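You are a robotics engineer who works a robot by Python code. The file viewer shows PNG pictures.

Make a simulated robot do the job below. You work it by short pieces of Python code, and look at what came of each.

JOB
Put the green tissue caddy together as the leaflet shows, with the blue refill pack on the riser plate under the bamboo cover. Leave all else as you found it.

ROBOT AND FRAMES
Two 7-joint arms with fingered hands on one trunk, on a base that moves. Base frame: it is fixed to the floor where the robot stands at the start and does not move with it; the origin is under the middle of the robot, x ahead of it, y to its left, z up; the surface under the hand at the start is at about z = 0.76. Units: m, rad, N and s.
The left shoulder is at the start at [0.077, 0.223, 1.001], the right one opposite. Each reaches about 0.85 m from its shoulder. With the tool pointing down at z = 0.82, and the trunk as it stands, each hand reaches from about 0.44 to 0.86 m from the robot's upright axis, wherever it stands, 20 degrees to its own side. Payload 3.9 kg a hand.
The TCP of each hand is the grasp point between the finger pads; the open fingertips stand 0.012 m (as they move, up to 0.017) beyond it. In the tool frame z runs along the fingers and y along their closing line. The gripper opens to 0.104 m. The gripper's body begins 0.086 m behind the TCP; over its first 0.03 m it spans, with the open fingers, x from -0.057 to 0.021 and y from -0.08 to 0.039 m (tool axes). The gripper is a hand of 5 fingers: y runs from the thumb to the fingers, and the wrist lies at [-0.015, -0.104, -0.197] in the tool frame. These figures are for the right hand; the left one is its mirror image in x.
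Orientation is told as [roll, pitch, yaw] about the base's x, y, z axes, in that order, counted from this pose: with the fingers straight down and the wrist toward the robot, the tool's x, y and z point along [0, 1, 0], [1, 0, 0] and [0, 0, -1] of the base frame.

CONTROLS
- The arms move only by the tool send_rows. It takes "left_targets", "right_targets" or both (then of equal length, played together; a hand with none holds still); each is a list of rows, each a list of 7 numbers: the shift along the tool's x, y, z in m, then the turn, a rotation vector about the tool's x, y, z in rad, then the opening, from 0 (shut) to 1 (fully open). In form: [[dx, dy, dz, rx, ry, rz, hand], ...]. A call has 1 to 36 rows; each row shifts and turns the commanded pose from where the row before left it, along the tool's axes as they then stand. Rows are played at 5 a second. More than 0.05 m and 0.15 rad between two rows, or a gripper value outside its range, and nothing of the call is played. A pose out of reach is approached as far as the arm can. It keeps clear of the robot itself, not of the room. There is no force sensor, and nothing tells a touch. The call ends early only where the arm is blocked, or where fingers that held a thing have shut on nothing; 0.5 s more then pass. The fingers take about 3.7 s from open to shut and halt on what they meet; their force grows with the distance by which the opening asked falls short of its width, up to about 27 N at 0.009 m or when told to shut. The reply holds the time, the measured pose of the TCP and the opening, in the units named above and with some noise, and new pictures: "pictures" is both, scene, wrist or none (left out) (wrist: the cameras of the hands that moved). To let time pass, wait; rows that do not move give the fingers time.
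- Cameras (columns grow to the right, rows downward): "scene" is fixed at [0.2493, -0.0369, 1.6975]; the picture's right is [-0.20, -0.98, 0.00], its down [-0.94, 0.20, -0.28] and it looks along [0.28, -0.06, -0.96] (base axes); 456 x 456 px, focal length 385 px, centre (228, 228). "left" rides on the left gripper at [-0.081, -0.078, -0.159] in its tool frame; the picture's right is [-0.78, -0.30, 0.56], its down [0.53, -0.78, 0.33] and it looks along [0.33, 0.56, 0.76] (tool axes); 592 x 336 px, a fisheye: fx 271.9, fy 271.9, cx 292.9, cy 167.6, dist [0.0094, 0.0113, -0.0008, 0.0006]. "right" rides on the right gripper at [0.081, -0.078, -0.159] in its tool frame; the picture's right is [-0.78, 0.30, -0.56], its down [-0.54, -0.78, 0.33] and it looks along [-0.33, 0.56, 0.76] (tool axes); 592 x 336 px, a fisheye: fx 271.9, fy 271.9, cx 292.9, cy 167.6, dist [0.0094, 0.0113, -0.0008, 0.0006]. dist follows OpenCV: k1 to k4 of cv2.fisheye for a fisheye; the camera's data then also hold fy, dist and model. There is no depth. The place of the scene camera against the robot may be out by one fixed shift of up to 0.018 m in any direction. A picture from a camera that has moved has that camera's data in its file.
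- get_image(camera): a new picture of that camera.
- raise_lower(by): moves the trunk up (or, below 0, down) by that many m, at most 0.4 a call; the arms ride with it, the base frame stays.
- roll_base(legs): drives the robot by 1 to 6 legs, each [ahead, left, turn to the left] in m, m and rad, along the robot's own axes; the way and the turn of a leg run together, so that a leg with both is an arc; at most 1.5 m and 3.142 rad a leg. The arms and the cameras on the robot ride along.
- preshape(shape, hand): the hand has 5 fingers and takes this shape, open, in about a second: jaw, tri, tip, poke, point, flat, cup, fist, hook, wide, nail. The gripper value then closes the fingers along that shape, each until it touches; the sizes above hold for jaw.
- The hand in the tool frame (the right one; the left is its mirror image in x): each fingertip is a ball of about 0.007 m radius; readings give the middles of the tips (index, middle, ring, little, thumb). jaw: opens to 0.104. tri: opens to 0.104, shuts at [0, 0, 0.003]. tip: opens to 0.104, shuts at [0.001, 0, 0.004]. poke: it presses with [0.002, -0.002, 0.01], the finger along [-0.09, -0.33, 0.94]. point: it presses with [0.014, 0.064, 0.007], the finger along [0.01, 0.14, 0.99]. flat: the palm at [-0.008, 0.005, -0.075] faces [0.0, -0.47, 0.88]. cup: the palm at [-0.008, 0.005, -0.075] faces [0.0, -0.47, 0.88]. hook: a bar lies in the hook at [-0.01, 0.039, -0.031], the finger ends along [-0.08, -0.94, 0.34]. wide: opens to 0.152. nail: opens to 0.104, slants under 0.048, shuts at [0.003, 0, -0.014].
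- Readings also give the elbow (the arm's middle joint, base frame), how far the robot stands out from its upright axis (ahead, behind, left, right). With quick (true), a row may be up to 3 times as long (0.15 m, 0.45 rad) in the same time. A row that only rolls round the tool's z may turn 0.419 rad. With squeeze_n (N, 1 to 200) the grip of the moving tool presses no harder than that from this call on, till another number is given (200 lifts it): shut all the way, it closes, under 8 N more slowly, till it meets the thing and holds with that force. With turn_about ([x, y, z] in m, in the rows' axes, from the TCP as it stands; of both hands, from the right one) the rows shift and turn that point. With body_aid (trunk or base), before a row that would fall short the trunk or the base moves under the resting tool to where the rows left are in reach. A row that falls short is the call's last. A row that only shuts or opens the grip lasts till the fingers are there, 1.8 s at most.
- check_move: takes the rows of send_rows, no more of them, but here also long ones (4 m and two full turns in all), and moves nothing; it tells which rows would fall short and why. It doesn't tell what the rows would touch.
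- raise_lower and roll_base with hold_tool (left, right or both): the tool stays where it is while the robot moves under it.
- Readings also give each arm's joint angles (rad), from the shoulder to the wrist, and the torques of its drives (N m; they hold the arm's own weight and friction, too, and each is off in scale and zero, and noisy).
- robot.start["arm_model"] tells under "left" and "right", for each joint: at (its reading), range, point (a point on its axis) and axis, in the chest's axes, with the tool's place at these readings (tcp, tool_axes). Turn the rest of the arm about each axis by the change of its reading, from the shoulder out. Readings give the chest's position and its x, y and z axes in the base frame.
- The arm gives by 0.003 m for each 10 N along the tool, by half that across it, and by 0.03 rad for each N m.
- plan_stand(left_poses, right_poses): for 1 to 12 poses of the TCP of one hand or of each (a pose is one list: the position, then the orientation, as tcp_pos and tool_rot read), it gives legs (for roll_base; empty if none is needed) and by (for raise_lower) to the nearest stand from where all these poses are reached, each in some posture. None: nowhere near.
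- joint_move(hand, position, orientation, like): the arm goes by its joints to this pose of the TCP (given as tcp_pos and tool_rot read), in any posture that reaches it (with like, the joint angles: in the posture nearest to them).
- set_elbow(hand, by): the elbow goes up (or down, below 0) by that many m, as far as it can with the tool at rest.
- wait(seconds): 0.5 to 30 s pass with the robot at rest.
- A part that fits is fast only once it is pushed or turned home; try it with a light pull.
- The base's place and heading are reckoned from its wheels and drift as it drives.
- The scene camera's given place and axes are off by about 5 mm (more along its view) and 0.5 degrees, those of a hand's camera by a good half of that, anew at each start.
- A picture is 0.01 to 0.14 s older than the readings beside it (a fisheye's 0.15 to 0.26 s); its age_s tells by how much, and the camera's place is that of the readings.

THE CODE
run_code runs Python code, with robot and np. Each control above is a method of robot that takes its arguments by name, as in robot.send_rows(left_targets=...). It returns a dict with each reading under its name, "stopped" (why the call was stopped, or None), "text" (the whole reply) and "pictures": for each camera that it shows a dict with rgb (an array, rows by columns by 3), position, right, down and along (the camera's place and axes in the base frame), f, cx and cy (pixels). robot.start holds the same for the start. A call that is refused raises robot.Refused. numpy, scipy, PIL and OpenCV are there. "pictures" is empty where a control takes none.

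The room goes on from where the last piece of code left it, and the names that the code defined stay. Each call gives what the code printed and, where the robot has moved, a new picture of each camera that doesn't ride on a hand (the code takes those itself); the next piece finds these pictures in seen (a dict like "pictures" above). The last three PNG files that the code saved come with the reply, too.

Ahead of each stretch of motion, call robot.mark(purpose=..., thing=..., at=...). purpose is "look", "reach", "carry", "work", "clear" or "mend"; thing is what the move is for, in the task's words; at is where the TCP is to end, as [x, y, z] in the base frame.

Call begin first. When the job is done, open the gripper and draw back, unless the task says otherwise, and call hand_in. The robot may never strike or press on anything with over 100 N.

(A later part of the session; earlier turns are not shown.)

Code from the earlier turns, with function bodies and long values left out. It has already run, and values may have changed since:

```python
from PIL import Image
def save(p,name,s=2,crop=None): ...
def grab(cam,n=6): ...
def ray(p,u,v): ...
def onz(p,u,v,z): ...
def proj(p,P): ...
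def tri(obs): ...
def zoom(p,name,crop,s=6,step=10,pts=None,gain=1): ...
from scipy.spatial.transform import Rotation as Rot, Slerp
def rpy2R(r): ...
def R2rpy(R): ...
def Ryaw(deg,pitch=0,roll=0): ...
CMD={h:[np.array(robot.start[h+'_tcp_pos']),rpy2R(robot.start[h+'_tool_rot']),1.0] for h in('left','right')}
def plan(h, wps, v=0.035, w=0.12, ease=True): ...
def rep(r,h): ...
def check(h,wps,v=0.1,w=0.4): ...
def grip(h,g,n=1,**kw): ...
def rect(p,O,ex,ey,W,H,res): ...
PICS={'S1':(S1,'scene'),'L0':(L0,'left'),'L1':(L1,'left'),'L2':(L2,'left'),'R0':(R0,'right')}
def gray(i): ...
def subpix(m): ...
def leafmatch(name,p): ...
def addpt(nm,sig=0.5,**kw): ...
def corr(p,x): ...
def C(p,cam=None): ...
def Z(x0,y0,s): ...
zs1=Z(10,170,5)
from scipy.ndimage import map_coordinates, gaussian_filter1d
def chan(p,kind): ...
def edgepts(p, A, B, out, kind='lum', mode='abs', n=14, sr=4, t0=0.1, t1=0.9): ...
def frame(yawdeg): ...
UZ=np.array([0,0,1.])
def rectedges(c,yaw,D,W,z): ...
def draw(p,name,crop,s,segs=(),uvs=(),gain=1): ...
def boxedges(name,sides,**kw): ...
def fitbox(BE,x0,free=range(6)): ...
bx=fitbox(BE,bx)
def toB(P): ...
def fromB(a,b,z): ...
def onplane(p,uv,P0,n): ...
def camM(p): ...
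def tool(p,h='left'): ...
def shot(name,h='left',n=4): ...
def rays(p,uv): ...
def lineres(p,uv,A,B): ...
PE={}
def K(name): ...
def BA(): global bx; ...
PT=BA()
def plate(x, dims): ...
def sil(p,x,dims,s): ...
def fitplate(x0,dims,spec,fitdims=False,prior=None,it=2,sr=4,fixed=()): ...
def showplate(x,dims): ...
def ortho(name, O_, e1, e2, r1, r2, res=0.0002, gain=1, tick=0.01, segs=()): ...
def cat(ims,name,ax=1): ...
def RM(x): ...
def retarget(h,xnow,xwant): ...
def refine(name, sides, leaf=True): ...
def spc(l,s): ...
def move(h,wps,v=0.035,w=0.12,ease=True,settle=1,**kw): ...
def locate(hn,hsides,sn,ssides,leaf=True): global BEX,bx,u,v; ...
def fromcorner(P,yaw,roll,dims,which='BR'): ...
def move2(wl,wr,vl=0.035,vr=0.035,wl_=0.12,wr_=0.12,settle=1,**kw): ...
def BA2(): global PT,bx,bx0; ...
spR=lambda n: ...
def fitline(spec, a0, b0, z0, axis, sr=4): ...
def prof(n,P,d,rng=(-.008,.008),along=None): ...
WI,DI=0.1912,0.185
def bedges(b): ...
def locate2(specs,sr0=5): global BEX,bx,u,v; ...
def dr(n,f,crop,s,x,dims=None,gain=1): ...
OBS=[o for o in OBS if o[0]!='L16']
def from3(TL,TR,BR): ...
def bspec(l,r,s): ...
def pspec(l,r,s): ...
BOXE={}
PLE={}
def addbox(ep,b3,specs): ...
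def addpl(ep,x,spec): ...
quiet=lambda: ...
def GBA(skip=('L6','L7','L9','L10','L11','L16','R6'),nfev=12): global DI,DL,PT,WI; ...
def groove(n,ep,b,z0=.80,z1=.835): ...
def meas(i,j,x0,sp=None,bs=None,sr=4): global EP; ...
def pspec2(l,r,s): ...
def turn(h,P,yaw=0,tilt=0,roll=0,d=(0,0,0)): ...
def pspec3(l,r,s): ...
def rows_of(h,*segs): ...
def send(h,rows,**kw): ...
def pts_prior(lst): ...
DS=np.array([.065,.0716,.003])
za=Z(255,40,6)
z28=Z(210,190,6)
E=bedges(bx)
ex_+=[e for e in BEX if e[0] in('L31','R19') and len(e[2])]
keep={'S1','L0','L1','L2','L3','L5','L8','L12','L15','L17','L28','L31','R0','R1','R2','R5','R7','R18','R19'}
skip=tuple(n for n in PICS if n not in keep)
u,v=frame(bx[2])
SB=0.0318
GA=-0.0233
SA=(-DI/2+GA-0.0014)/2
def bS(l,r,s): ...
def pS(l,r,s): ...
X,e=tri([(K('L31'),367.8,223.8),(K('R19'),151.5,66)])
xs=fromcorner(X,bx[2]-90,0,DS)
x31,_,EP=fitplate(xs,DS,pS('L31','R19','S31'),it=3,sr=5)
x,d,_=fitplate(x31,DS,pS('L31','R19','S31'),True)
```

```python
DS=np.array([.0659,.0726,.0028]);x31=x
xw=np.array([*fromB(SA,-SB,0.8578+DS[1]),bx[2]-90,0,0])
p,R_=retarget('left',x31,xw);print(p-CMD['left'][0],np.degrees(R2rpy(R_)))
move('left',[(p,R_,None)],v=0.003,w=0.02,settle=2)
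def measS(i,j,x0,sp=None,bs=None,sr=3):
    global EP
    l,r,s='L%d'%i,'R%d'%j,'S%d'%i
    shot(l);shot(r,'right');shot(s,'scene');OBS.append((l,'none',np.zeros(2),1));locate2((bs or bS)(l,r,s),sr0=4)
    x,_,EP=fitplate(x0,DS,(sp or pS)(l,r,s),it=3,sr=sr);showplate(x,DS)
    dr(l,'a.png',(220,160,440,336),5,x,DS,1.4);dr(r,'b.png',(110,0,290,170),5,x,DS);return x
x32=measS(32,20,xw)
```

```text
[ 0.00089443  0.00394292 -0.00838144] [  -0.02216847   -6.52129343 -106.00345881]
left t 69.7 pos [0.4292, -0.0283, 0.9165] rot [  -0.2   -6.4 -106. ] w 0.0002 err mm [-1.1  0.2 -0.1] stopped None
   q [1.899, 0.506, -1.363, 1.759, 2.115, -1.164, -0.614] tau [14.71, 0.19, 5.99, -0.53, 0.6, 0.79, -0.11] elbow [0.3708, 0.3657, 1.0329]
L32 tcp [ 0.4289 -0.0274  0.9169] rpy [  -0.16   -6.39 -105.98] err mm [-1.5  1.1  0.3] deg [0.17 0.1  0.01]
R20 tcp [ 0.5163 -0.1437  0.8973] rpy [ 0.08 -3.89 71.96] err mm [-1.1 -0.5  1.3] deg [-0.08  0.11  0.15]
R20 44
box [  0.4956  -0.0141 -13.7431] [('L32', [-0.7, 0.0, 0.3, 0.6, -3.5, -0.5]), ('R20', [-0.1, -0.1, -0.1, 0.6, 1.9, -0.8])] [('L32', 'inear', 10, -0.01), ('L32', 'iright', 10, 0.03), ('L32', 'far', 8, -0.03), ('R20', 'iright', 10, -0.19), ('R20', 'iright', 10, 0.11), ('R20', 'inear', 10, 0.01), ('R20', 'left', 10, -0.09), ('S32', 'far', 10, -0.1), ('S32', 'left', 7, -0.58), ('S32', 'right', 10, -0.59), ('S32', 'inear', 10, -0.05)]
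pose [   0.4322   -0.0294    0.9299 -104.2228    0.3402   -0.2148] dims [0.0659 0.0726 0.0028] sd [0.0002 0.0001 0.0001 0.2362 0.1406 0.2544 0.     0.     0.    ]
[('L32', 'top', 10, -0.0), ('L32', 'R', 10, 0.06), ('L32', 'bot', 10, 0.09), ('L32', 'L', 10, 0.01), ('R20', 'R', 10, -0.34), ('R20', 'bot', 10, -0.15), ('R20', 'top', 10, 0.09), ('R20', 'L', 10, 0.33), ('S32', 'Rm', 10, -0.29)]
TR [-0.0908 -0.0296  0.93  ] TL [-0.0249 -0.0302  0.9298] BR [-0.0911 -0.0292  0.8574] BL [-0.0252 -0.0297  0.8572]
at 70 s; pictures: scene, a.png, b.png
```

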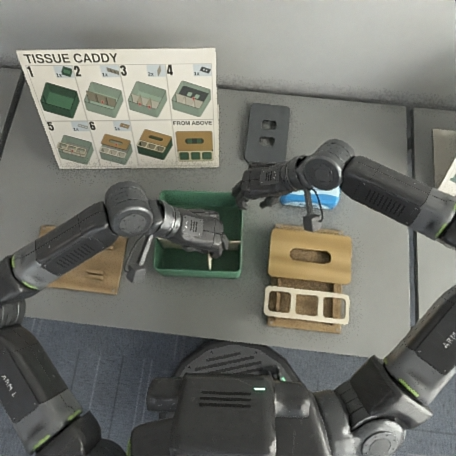

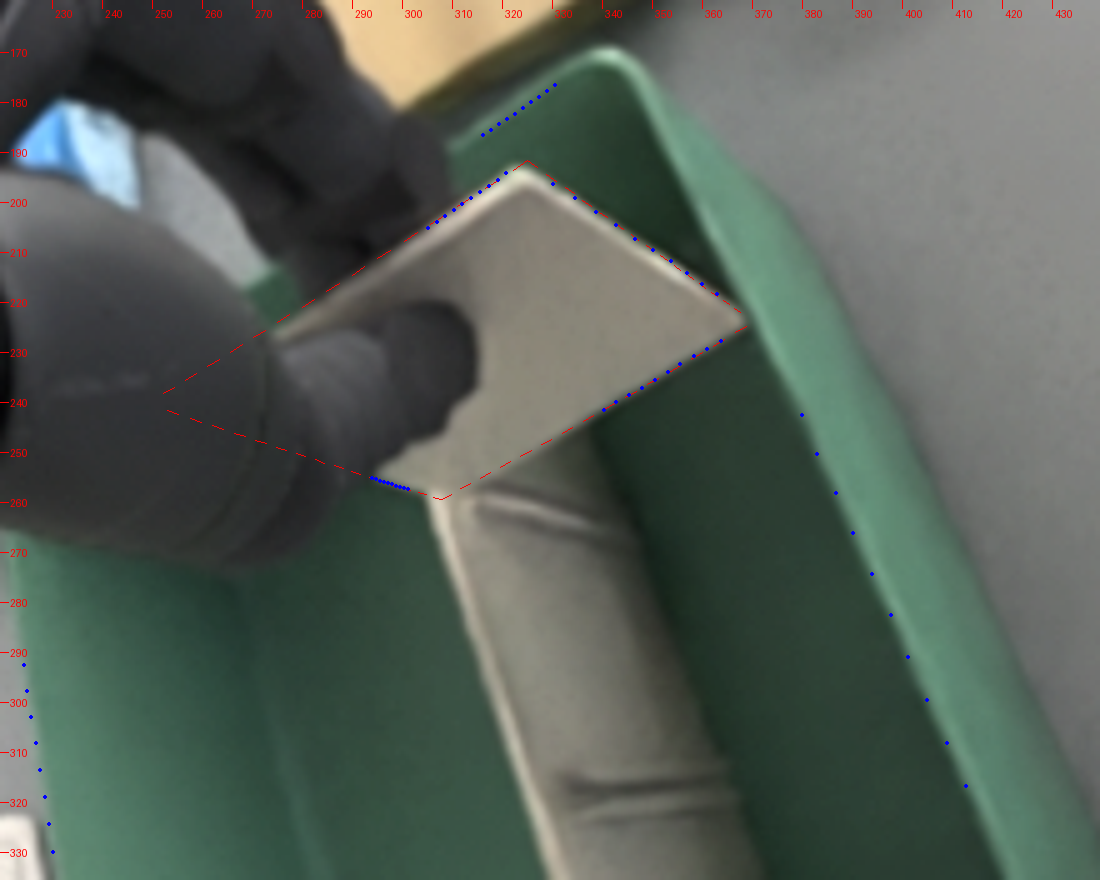

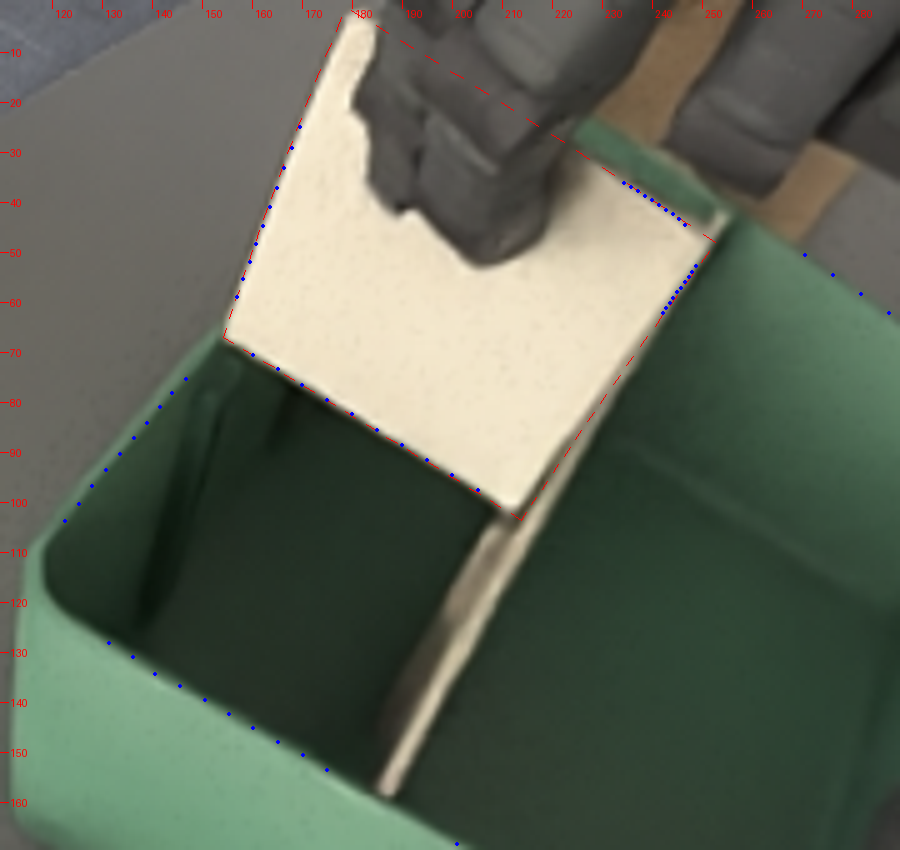

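```python
move('left',[turn('left',fromB(SA,-0.03,0.857),yaw=0.3,d=(0,-0.0019,-0.0055))],v=0.002,w=0.02,settle=2)
x=x32.copy();x[:3]+=-0.0019*v-0.0055*UZ
x33=measS(33,21,x)
cat([ortho(n,fromB(GA-0.0065,0,0),-v,UZ,(-.06,.06),(.77,.865),.0002,1.4) for n in('L32','L33')],'c.png')
```

```text
left t 71.2 pos [0.4279, -0.0317, 0.9133] rot [  -0.2   -6.4 -106. ] w 0.0002 err mm [-2.  -1.4  2.2] stopped None
   q [1.89, 0.503, -1.367, 1.765, 2.107, -1.155, -0.611] tau [14.83, 0.36, 6.05, -0.74, 0.59, 0.73, -0.12] elbow [0.3712, 0.3639, 1.029]
L33 tcp [ 0.4289 -0.0304  0.9124] rpy [  -0.09   -6.39 -105.99] err mm [-1.  -0.   1.3] deg [ 0.14  0.03 -0.3 ]
R21 tcp [ 0.5163 -0.1437  0.8973] rpy [ 0.08 -3.89 71.96] err mm [-1.1 -0.5  1.3] deg [-0.08  0.11  0.15]
R21 44
box [  0.4957  -0.0143 -13.7155] [('L33', [-0.1, -0.2, -0.1, 0.3, -1.5, -0.3]), ('R21', [-0.0, -0.0, 0.0, 0.6, 2.0, -1.1])] [('L33', 'inear', 10, -0.01), ('L33', 'iright', 10, 0.01), ('L33', 'far', 8, 0.0), ('R21', 'iright', 10, -0.15), ('R21', 'iright', 10, 0.09), ('R21', 'inear', 10, 0.08), ('R21', 'left', 10, -0.1), ('S33', 'far', 10, -0.09), ('S33', 'left', 7, -0.58), ('S33', 'right', 10, -0.55), ('S33', 'inear', 10, -0.15)]
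pose [   0.4316   -0.0312    0.9255 -103.6067    0.1169   -0.0156] dims [0.0659 0.0726 0.0028] sd [0.0002 0.0001 0.0001 0.2384 0.1411 0.2493 0.     0.     0.    ]
[('L33', 'top', 10, 0.04), ('L33', 'R', 10, -0.1), ('L33', 'bot', 10, -0.2), ('L33', 'L', 10, -0.15), ('R21', 'R', 10, -0.09), ('R21', 'bot', 10, 0.1), ('R21', 'top', 10, -0.09), ('R21', 'L', 10, 0.09), ('S33', 'Rm', 10, -0.1)]
TR [-0.0913 -0.0317  0.9255] TL [-0.0254 -0.0316  0.9255] BR [-0.0913 -0.0315  0.8529] BL [-0.0254 -0.0314  0.8529]
at 71 s; pictures: scene, a.png, b.png, c.png
```

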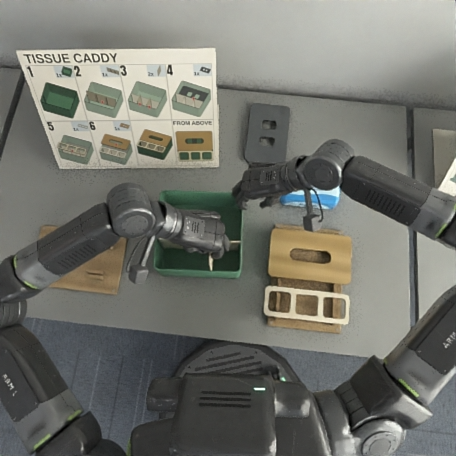

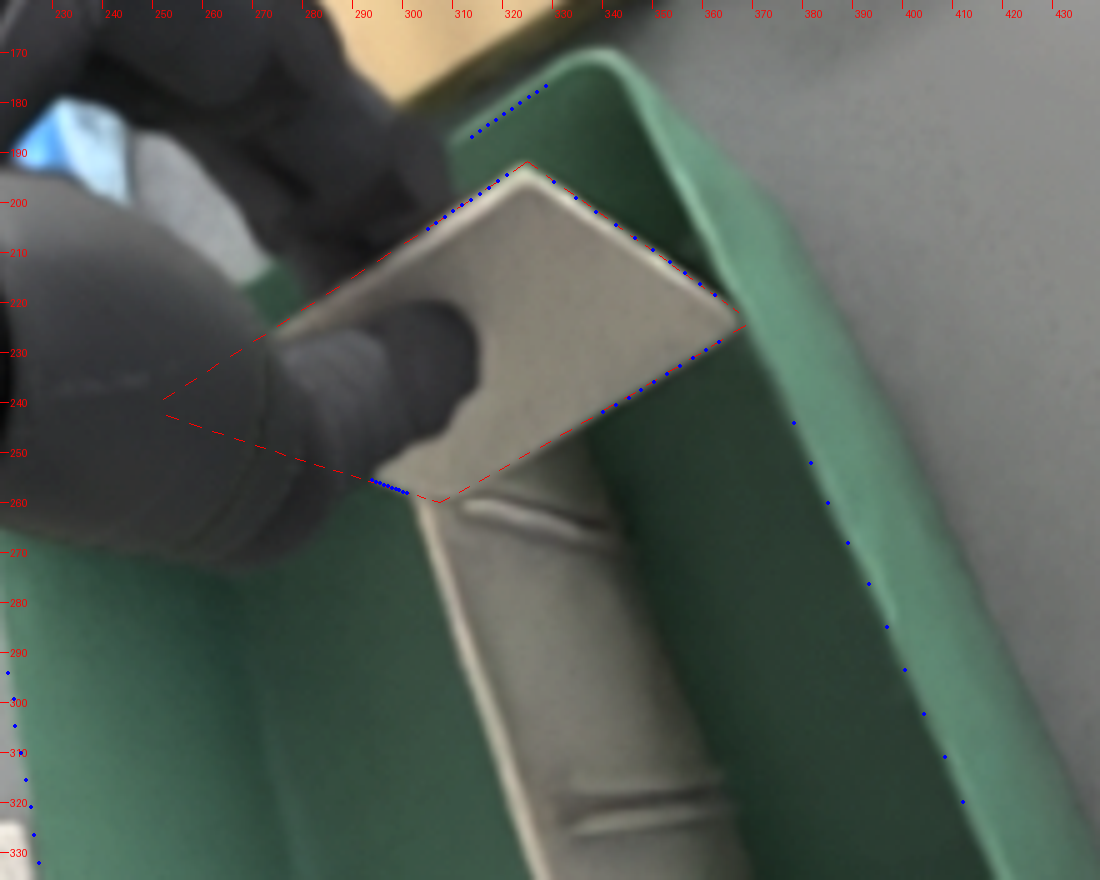

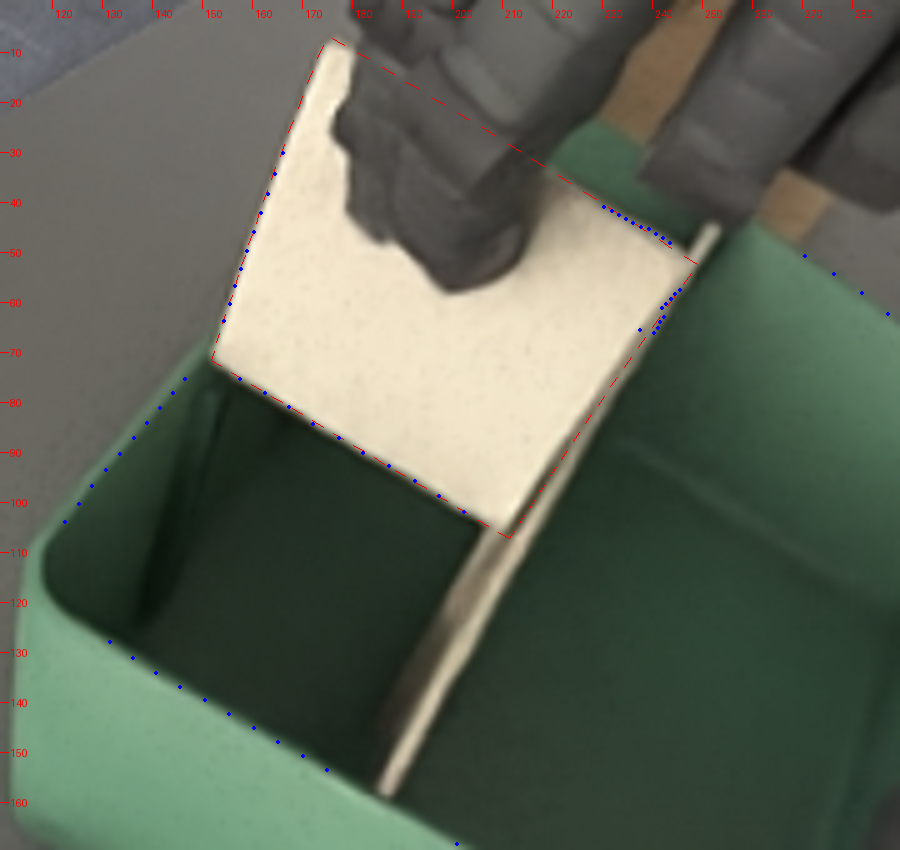

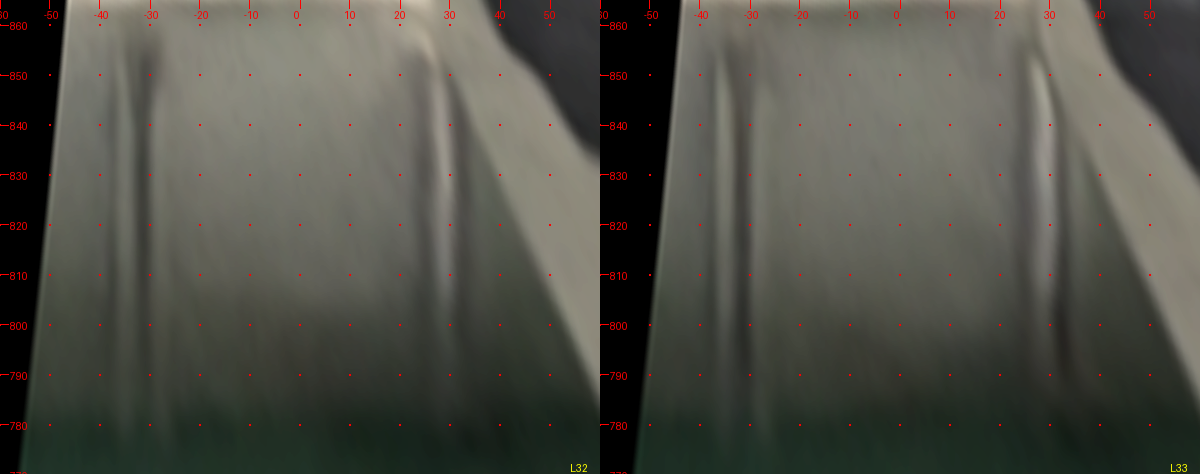

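```python
GOOD1=[CMD['left'][0].copy(),CMD['left'][1].copy(),bx.copy()]
move('left',[turn('left',fromB(SA,-0.03,0.857),d=(0,-0.0003,-0.016))],v=0.004,settle=1)
def pS2(l,r,s): return [(l,'top',.05,.25,'red','fall'),(l,'R',.1,.65,'red','fall'),(l,'bot',.15,.45,'red','fall'),(r,'R',.3,.65,'red','fall'),(r,'bot',.15,.8,'red','fall'),(r,'top',.75,.92,'blue','fall'),(s,'Rm',.2,.6,'red','ridge')]
x=x33.copy();x[2]-=0.016;x34=measS(34,22,x,pS2)
```

```text
left t 72.9 pos [0.4276, -0.0301, 0.9] rot [   0.2   -6.7 -105.7] w 0.0007 err mm [-2.2  0.5  4.9] stopped None
   q [1.864, 0.511, -1.374, 1.782, 2.08, -1.133, -0.614] tau [12.2, 1.21, 2.81, -0.96, -0.55, -0.01, -0.22] elbow [0.3725, 0.365, 1.0184]
L34 tcp [ 0.4288 -0.0293  0.9011] rpy [   0.18   -6.54 -105.69] err mm [-1.   1.3  6. ] deg [-0.07 -0.19  0.04]
R22 tcp [ 0.5158 -0.1436  0.8973] rpy [ 0.08 -3.89 71.96] err mm [-1.6 -0.4  1.3] deg [-0.08  0.11  0.15]
R22 45
box [  0.5     -0.0135 -13.3788] [('L34', [0.2, -0.6, 0.1, 3.4, 0.9, -1.5]), ('R22', [1.8, 1.1, 2.4, 2.6, 1.9, -3.8])] [('L34', 'inear', 10, -0.03), ('L34', 'iright', 7, 0.06), ('L34', 'far', 7, -0.01), ('R22', 'iright', 10, 0.11), ('R22', 'iright', 10, -0.08), ('R22', 'inear', 3, -0.92), ('R22', 'left', 10, 0.16), ('S34', 'far', 10, -0.56), ('S34', 'left', 10, -0.38), ('S34', 'right', 10, -0.68), ('S34', 'inear', 10, 0.45)]
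pose [   0.4293   -0.0339    0.9071 -104.1275    1.9198    5.7028] dims [0.0659 0.0726 0.0028] sd [0.0009 0.0005 0.0004 0.9567 0.4777 1.5979 0.     0.     0.    ]
[('L34', 'top', 1, 0.04), ('L34', 'R', 5, 0.11), ('L34', 'bot', 10, 0.14), ('R22', 'top', 3, 0.12), ('S34', 'Rm', 10, 0.14)]
TR [-0.0969 -0.0357  0.9039] TL [-0.0313 -0.0367  0.9104] BR [-0.0896 -0.0333  0.8317] BL [-0.024  -0.0344  0.8382]
at 73 s; pictures: scene, a.png, b.png
```

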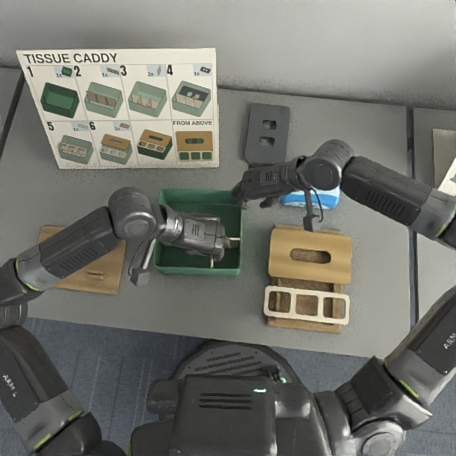

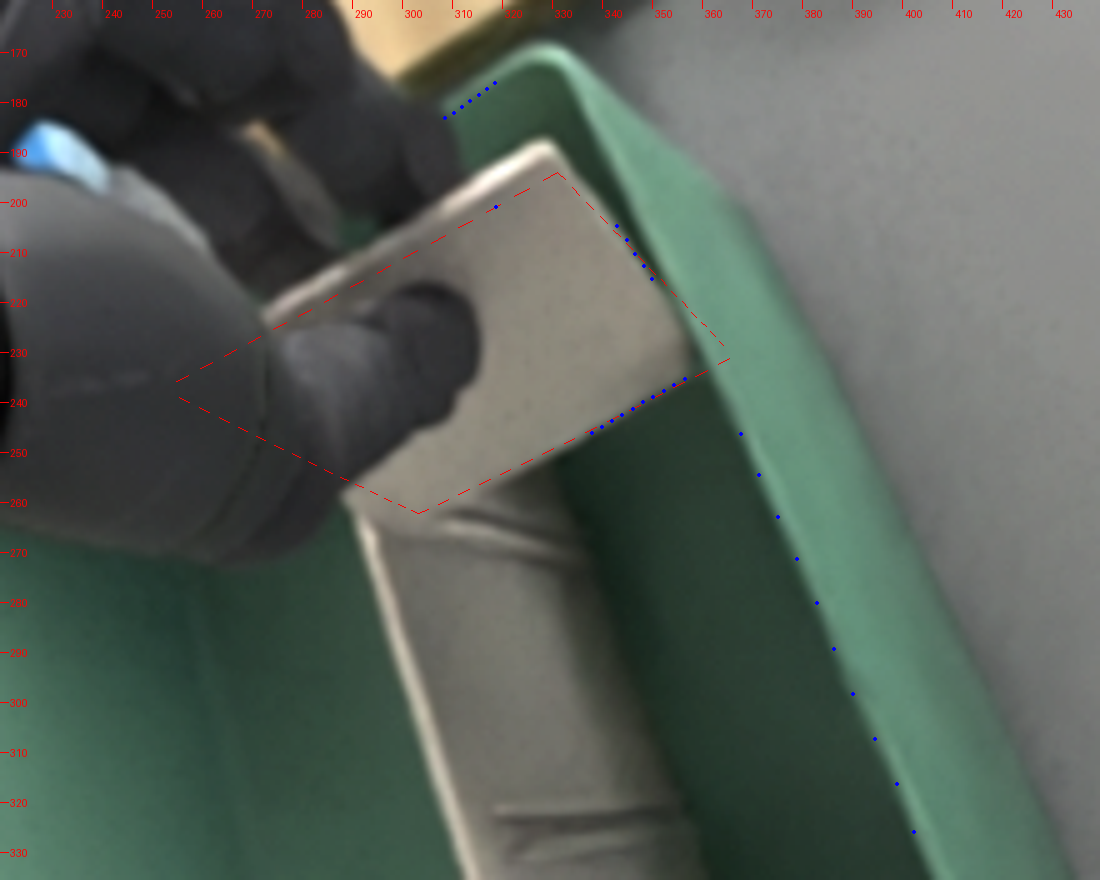

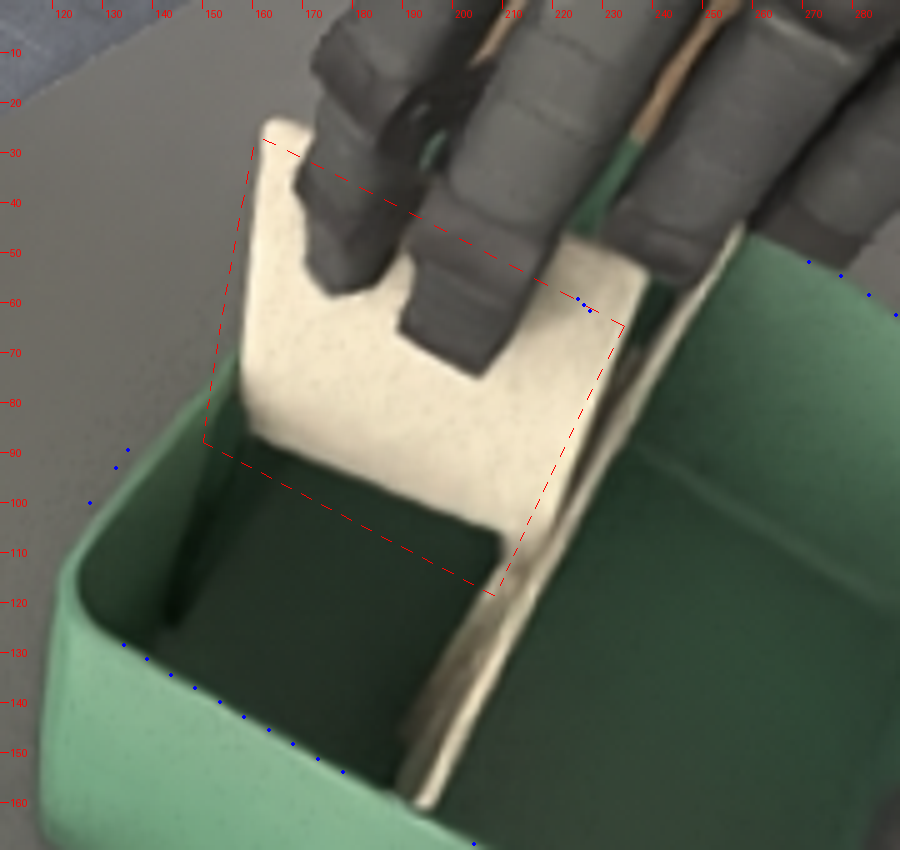

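```python
PE['R22']=PE['R21'].copy();PE['L34']=PE['L33'].copy()
locate2(bS('L34','R22','S34'),sr0=6)
zl=Z(220,160,5);zr=Z(110,0,5)
TR,e=tri([(K('L34'),*zl(547,144)),(K('R22'),*zr(266,121))]);print(toB(TR),e)
BL,e=tri([(K('L34'),*zl(398,533)),(K('R22'),*zr(535,547))]);print(toB(BL),e)
TL=onplane(K('R22'),zr(648,270),TR,v);print(toB(TL))
x=from3(TL,TR,TR+BL-TL);print(x)
sp=pS2('L34','R22','S34')+[('L34','L',.75,.9,'red','fall'),('R22','L',.08,.6,'red','fall')];sp=[s for s in sp if s[:2]!=('R22','top')]+[('R22','top',.04,.1,'red','fall')]
x34,_,EP=fitplate(x,DS,sp,it=3,sr=3);showplate(x34,DS)
dr('L34','a.png',(270,180,380,290),9,x34,DS,1.5);dr('R22','b.png',(135,15,255,135),8,x34,DS)
cat([np.array(Image.fromarray(np.clip(s['rgb']*1.6,0,255).astype(np.uint8)).crop((280,240,345,285)).resize((650,450),Image.BICUBIC)) for s in(L33,L34)],'c.png');print(L33['r']['left_fingertips'],L34['r']['left_fingertips'])
```

```text
box [  0.5012  -0.0139 -13.2593] [('L34', [-0.4, -0.2, 0.6, 3.1, -0.4, -1.2]), ('R22', [0.1, -0.2, 0.0, 0.4, 1.8, -0.6])] [('L34', 'inear', 10, -0.12), ('L34', 'iright', 7, 0.08), ('L34', 'far', 7, -0.11), ('R22', 'iright', 10, -0.13), ('R22', 'iright', 10, 0.02), ('R22', 'inear', 10, -0.04), ('R22', 'left', 10, -0.06), ('S34', 'far', 10, -0.07), ('S34', 'left', 10, -0.32), ('S34', 'right', 10, -0.6), ('S34', 'inear', 10, -0.06)]
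[-0.09986153 -0.03699974  0.91070244] [array([ 0.4, -0.5]), array([0.5, 0.1])]
[-0.02517891 -0.02743971  0.84776753] [array([ 0.8, -0.6]), array([0.9, 0. ])]
[-0.03692262 -0.03699974  0.92394137]
[   0.42610093   -0.03422199    0.9173219  -101.79455895    6.92866709   11.96742702]
pose [   0.4266   -0.0332    0.9158 -101.0626    4.6983    9.8028] dims [0.0659 0.0726 0.0028] sd [0.0003 0.0002 0.0002 0.4148 0.2342 0.3901 0.     0.     0.    ]
[('L34', 'top', 10, 0.3), ('L34', 'R', 10, 0.48), ('L34', 'bot', 10, -0.21), ('R22', 'R', 10, -0.25), ('R22', 'bot', 10, 0.34), ('L34', 'L', 8, 0.02), ('R22', 'L', 10, 1.08), ('R22', 'top', 10, -0.14)]
TR [-0.1006 -0.0367  0.9102] TL [-0.0357 -0.0351  0.9214] BR [-0.0885 -0.0303  0.8389] BL [-0.0236 -0.0288  0.8501]
[[-0.0086, 0.005, 0.0045], [0.0072, 0.0041, 0.0029], [0.0246, -0.0042, -0.0651], [0.0369, -0.0057, -0.071], [-0.0019, -0.0066, 0.0019]] [[-0.0111, 0.0067, 0.0035], [0.0107, 0.0051, 0.004], [0.0246, -0.0042, -0.0651], [0.0369, -0.0057, -0.071], [-0.0017, -0.0066, 0.0011]]
at 73 s; pictures: a.png, b.png, c.png
```

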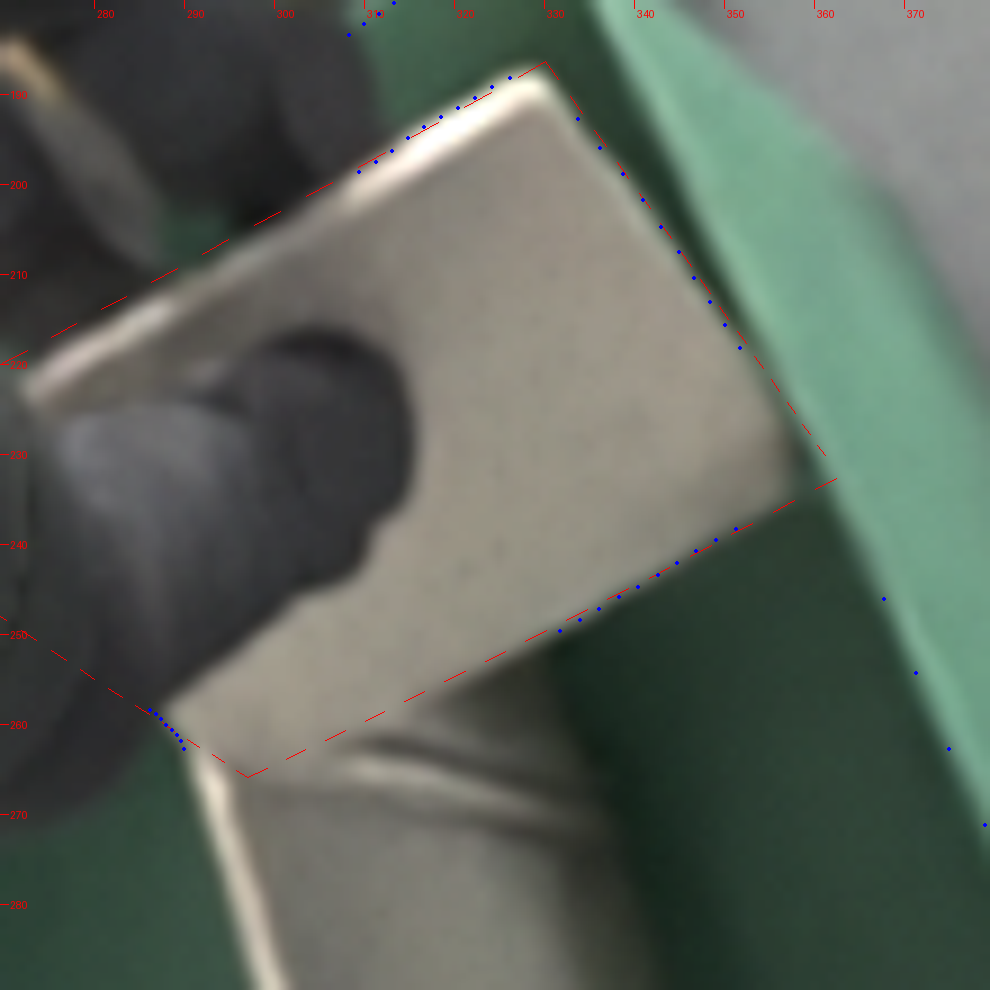

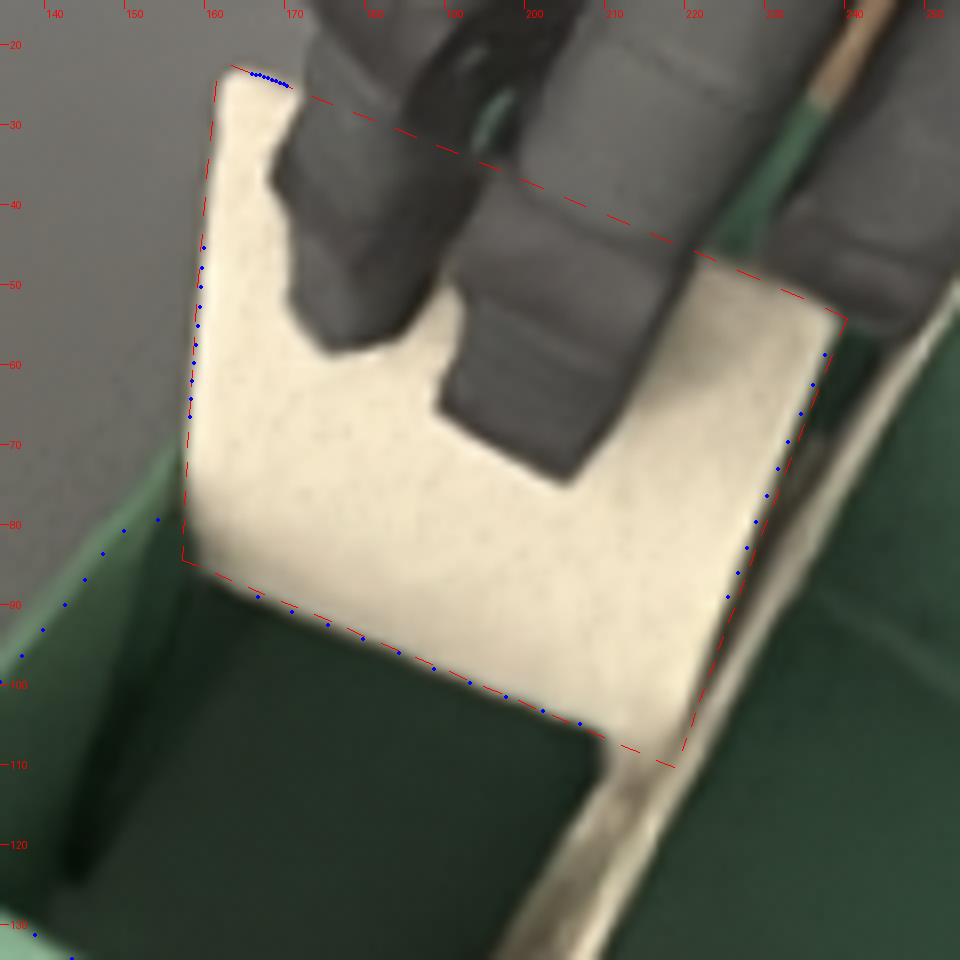

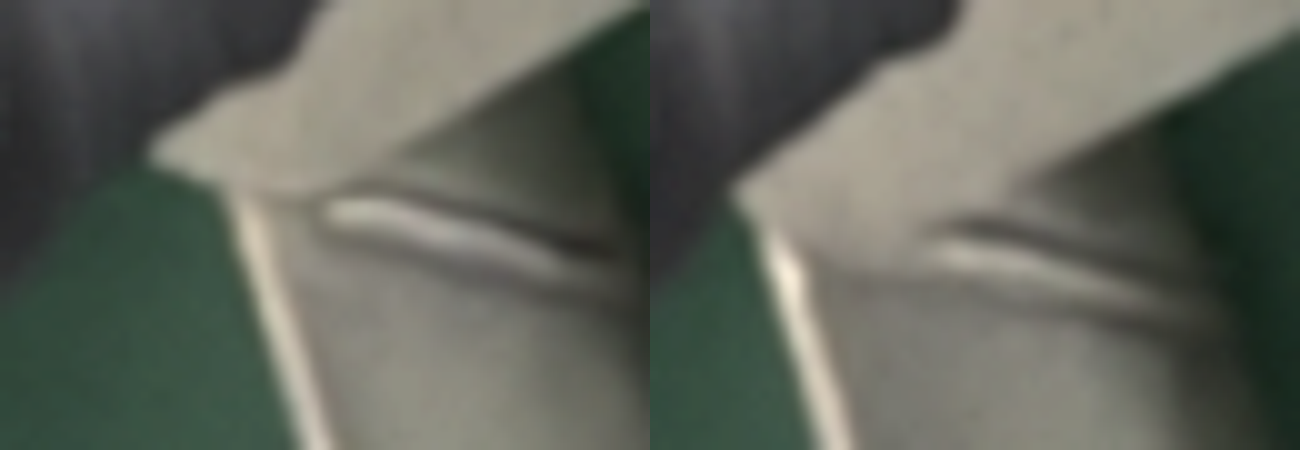

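```python
def follow(G):
    p,R_,b=G;dR=Rot.from_euler('z',bx[2]-b[2],degrees=True).as_matrix()
    return np.r_[bx[:2],0]+dR@(p-np.r_[b[:2],0]),dR@R_
p,R_=follow(GOOD1);p=p-0.0012*v+0.001*u-0.001*UZ;print(p-CMD['left'][0])
robot.mark(purpose='mend',thing='first short divider',at=p.round(4).tolist())
move('left',[(CMD['left'][0]+[0,0,0.005],None,None),(p,R_,None)],v=0.003,w=0.02,settle=2)
shot('L35');shot('R23','right');shot('S35','scene');OBS.append(('L35','none',np.zeros(2),1));locate2(bS('L35','R23','S35'),sr0=6)
zoom(L35,'a.png',(220,160,440,336),5,gain=1.4);zoom(R23,'b.png',(110,0,290,170),5)
```

```text
[ 0.00634658 -0.00125435  0.015     ]
left t 75.0 pos [0.4354, -0.0314, 0.9121] rot [  -0.1   -6.5 -105.6] w 0.0 err mm [-0.8  0.5  2. ] stopped None
   q [1.88, 0.494, -1.358, 1.74, 2.098, -1.166, -0.618] tau [15.28, 0.96, 6.0, -0.82, 0.31, 0.92, -0.18] elbow [0.3771, 0.3599, 1.0284]
L35 tcp [ 0.4349 -0.0304  0.9123] rpy [  -0.18   -6.45 -105.7 ] err mm [-1.2  1.5  2.2] deg [ 0.11  0.13 -0.48]
R23 tcp [ 0.5161 -0.1437  0.8975] rpy [ 0.08 -3.9  71.96] err mm [-1.3 -0.5  1.5] deg [-0.07  0.1   0.15]
R23 43
box [  0.5011  -0.0142 -13.3203] [('L35', [-0.5, 0.0, 0.1, -0.0, -2.5, 0.1]), ('R23', [-0.0, 0.0, -0.1, 0.6, 1.9, -0.8])] [('L35', 'inear', 10, -0.09), ('L35', 'iright', 10, -0.02), ('L35', 'far', 8, 0.0), ('R23', 'iright', 10, -0.13), ('R23', 'iright', 10, 0.02), ('R23', 'inear', 10, -0.0), ('R23', 'left', 10, -0.06), ('S35', 'far', 10, -0.1), ('S35', 'left', 6, -0.29), ('S35', 'right', 9, -0.39), ('S35', 'inear', 10, -0.05)]
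at 75 s; pictures: scene, a.png, b.png
```

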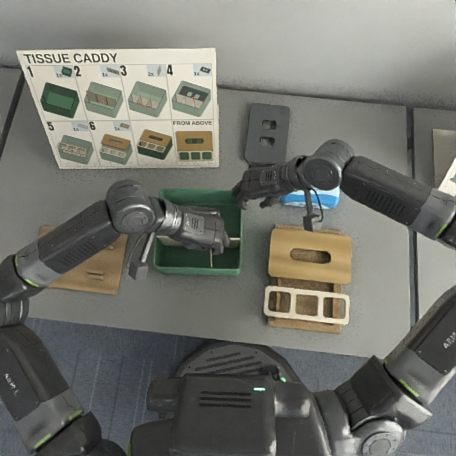

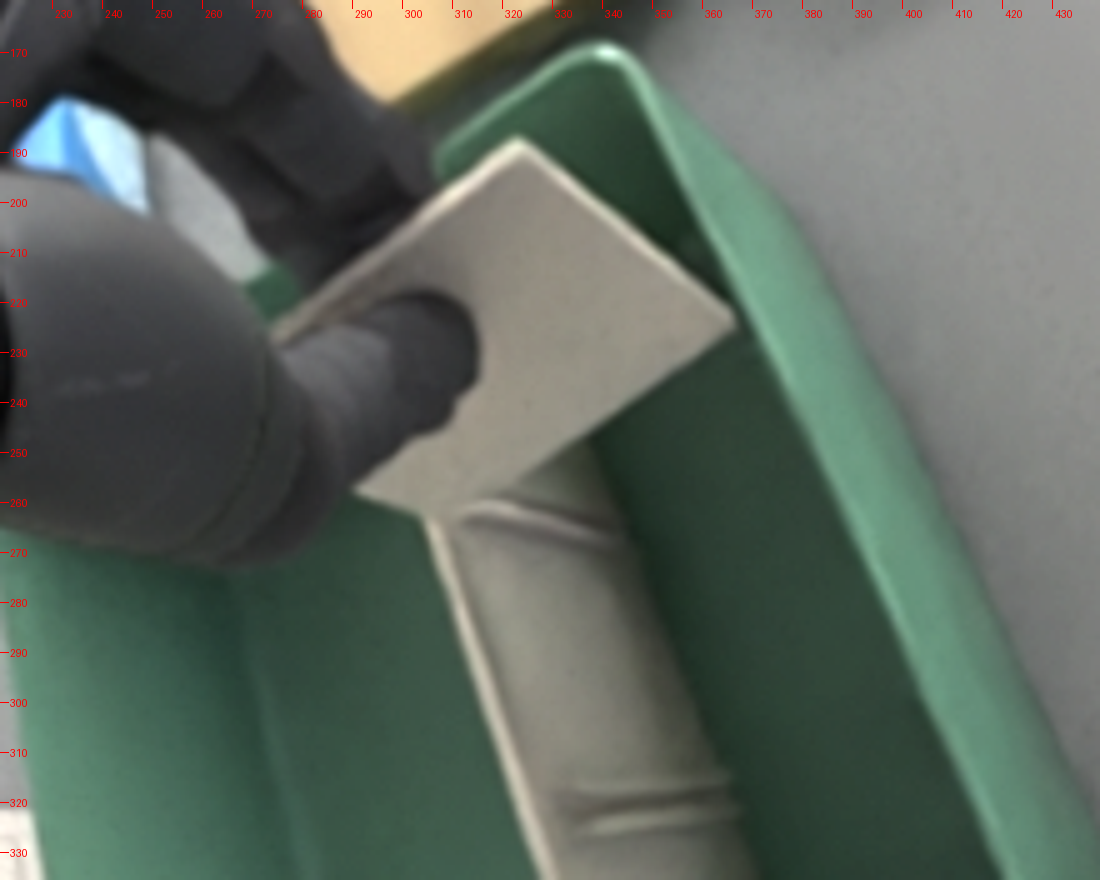

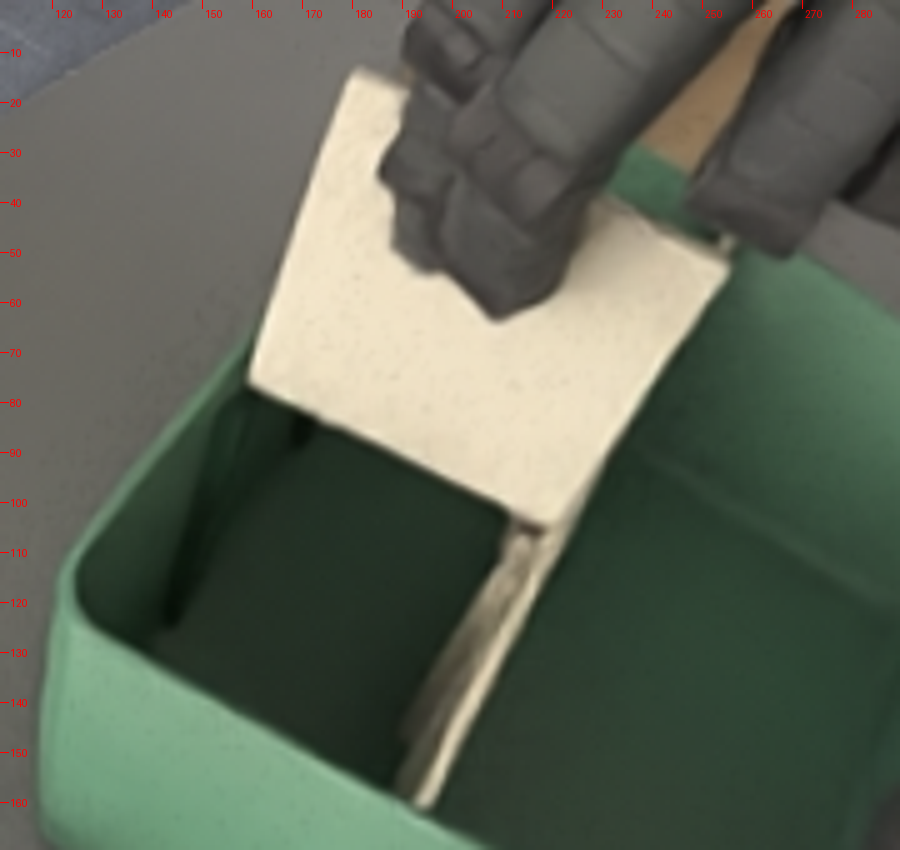

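```python
x=np.array([*fromB(SA,-0.033,0.9255),bx[2]-86,2,0])
x35,_,EP=fitplate(x,DS,pS('L35','R23','S35')+[('R23','L',.2,.6,'red','fall')],it=3,sr=4);showplate(x35,DS)
from scipy.signal import find_peaks
def lines(n,fn,s,zs,prom=8):
    p=K(n);I=chan(p,'lum');o=0
    for z in zs:
        q=proj(p,np.array([fn(a,z) for a in s]));o=o+map_coordinates(I,[q[:,1],q[:,0]],order=3)/len(zs)
    print(n,'dark',(1000*s[find_peaks(-o,prominence=prom)[0]]).round(1),'light',(1000*s[find_peaks(o,prominence=prom)[0]]).round(1))
for n,k in(('L3','r'),('L2','r'),('L8',8),('L12',12),('L15',15),('L17',17)):
    xp=PLE[k][0];M=RM(xp);print((M.T@(K(n)['position']-xp[:3])).round(3),end=' ')
    lines(n,lambda b,z:xp[:3]+M@[-0.0065,b,z],np.arange(-.044,-.02,.0001),np.linspace(-.065,-.04,12),4)
keep=bx.copy()
for n,b3 in(('L28',BOXE[28][0]),('L31',BOXE[28][0]),('S28',BOXE[28][0]),('L35',keep[:3])):
    bx[:3]=b3;print(toB(K(n)['position']).round(3),end=' ')
    lines(n,lambda b,z:fromB(GA-0.0065,b,z),np.arange(-.044,.044,.0001),np.linspace(.81,.84,12),4)
bx[:3]=BOXE[0][0]
for n in('L0','L1','L8'):
    print(toB(K(n)['position']).round(3),end=' ');lines(n,lambda b,a:fromB(a,b,0.849),np.arange(-.044,.044,.0001),np.linspace(-.0895,-.088,4),4)
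bx[:]=keep
dr('L35','a.png',(270,180,380,290),9,x35,DS,1.5);dr('R23','b.png',(135,15,255,135),8,x35,DS,1.3)
```

```text
pose [  0.436   -0.0332   0.926  -98.7496   3.361    2.3478] dims [0.0659 0.0726 0.0028] sd [0.0002 0.0002 0.0001 0.2953 0.1586 0.2753 0.     0.     0.    ]
[('L35', 'top', 10, 0.11), ('L35', 'R', 10, 0.38), ('L35', 'bot', 10, 0.24), ('L35', 'L', 10, 0.12), ('R23', 'R', 10, -0.71), ('R23', 'bot', 10, 0.19), ('R23', 'top', 10, 0.2), ('R23', 'L', 10, 0.48), ('S35', 'Rm', 10, 0.44), ('R23', 'L', 10, 0.5)]
TR [-0.0918 -0.036   0.9247] TL [-0.0262 -0.0309  0.9273] BR [-0.0892 -0.0315  0.8522] BL [-0.0235 -0.0264  0.8549]
[-0.079 -0.078  0.147] L3 dark [-31.6 -24. ] light [-37.3 -28.6]
[-0.075 -0.074  0.21 ] L2 dark [-31.9] light [-37.3 -28.1]
[-0.088 -0.081  0.136] L8 dark [-32.3 -24. ] light [-37.8 -28.8]
[-0.095 -0.096  0.123] L12 dark [-41.7 -31.8 -24.2] light [-37.1 -28.7]
[-0.098 -0.152  0.127] L15 dark [-32.7] light [-39.  -29.4]
[-0.091 -0.169  0.117] L17 dark [-33.6] light [-39.1 -30.2]
[-0.2    0.178  1.036] L28 dark [-31.8 -21.7  31.9  41.1] light [-36.2 -28.2  27.6  35.3]
[-0.143  0.056  1.078] L31 dark [-31.9 -24.8  25.5  31.5  37.9] light [-35.7 -28.3  15.9  28.3  35.6]
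[-0.244 -0.075  1.696] S28 dark [-32.2 -24.3  31.3] light [-36.2 -28.4  25. ]
[-0.137  0.065  1.063] L35 dark [-31.5 -23.9  26.3  32.7  39. ] light [-28.3   2.7  29.   36.2]
[-0.087 -0.077  1.101] L0 dark [-33.2   4.3  29.8] light [-36.4 -28.4  26.7  35.9]
[-0.109  0.069  1.096] L1 dark [-29.3 -24.3  30.7  38.9] light [-35.4 -26.7  20.5  36.2]
[-0.112 -0.078  1.077] L8 dark [-31.8  -4.   30.8] light [-36.2 -28.3  27.3  34.7]
at 75 s; pictures: a.png, b.png
```

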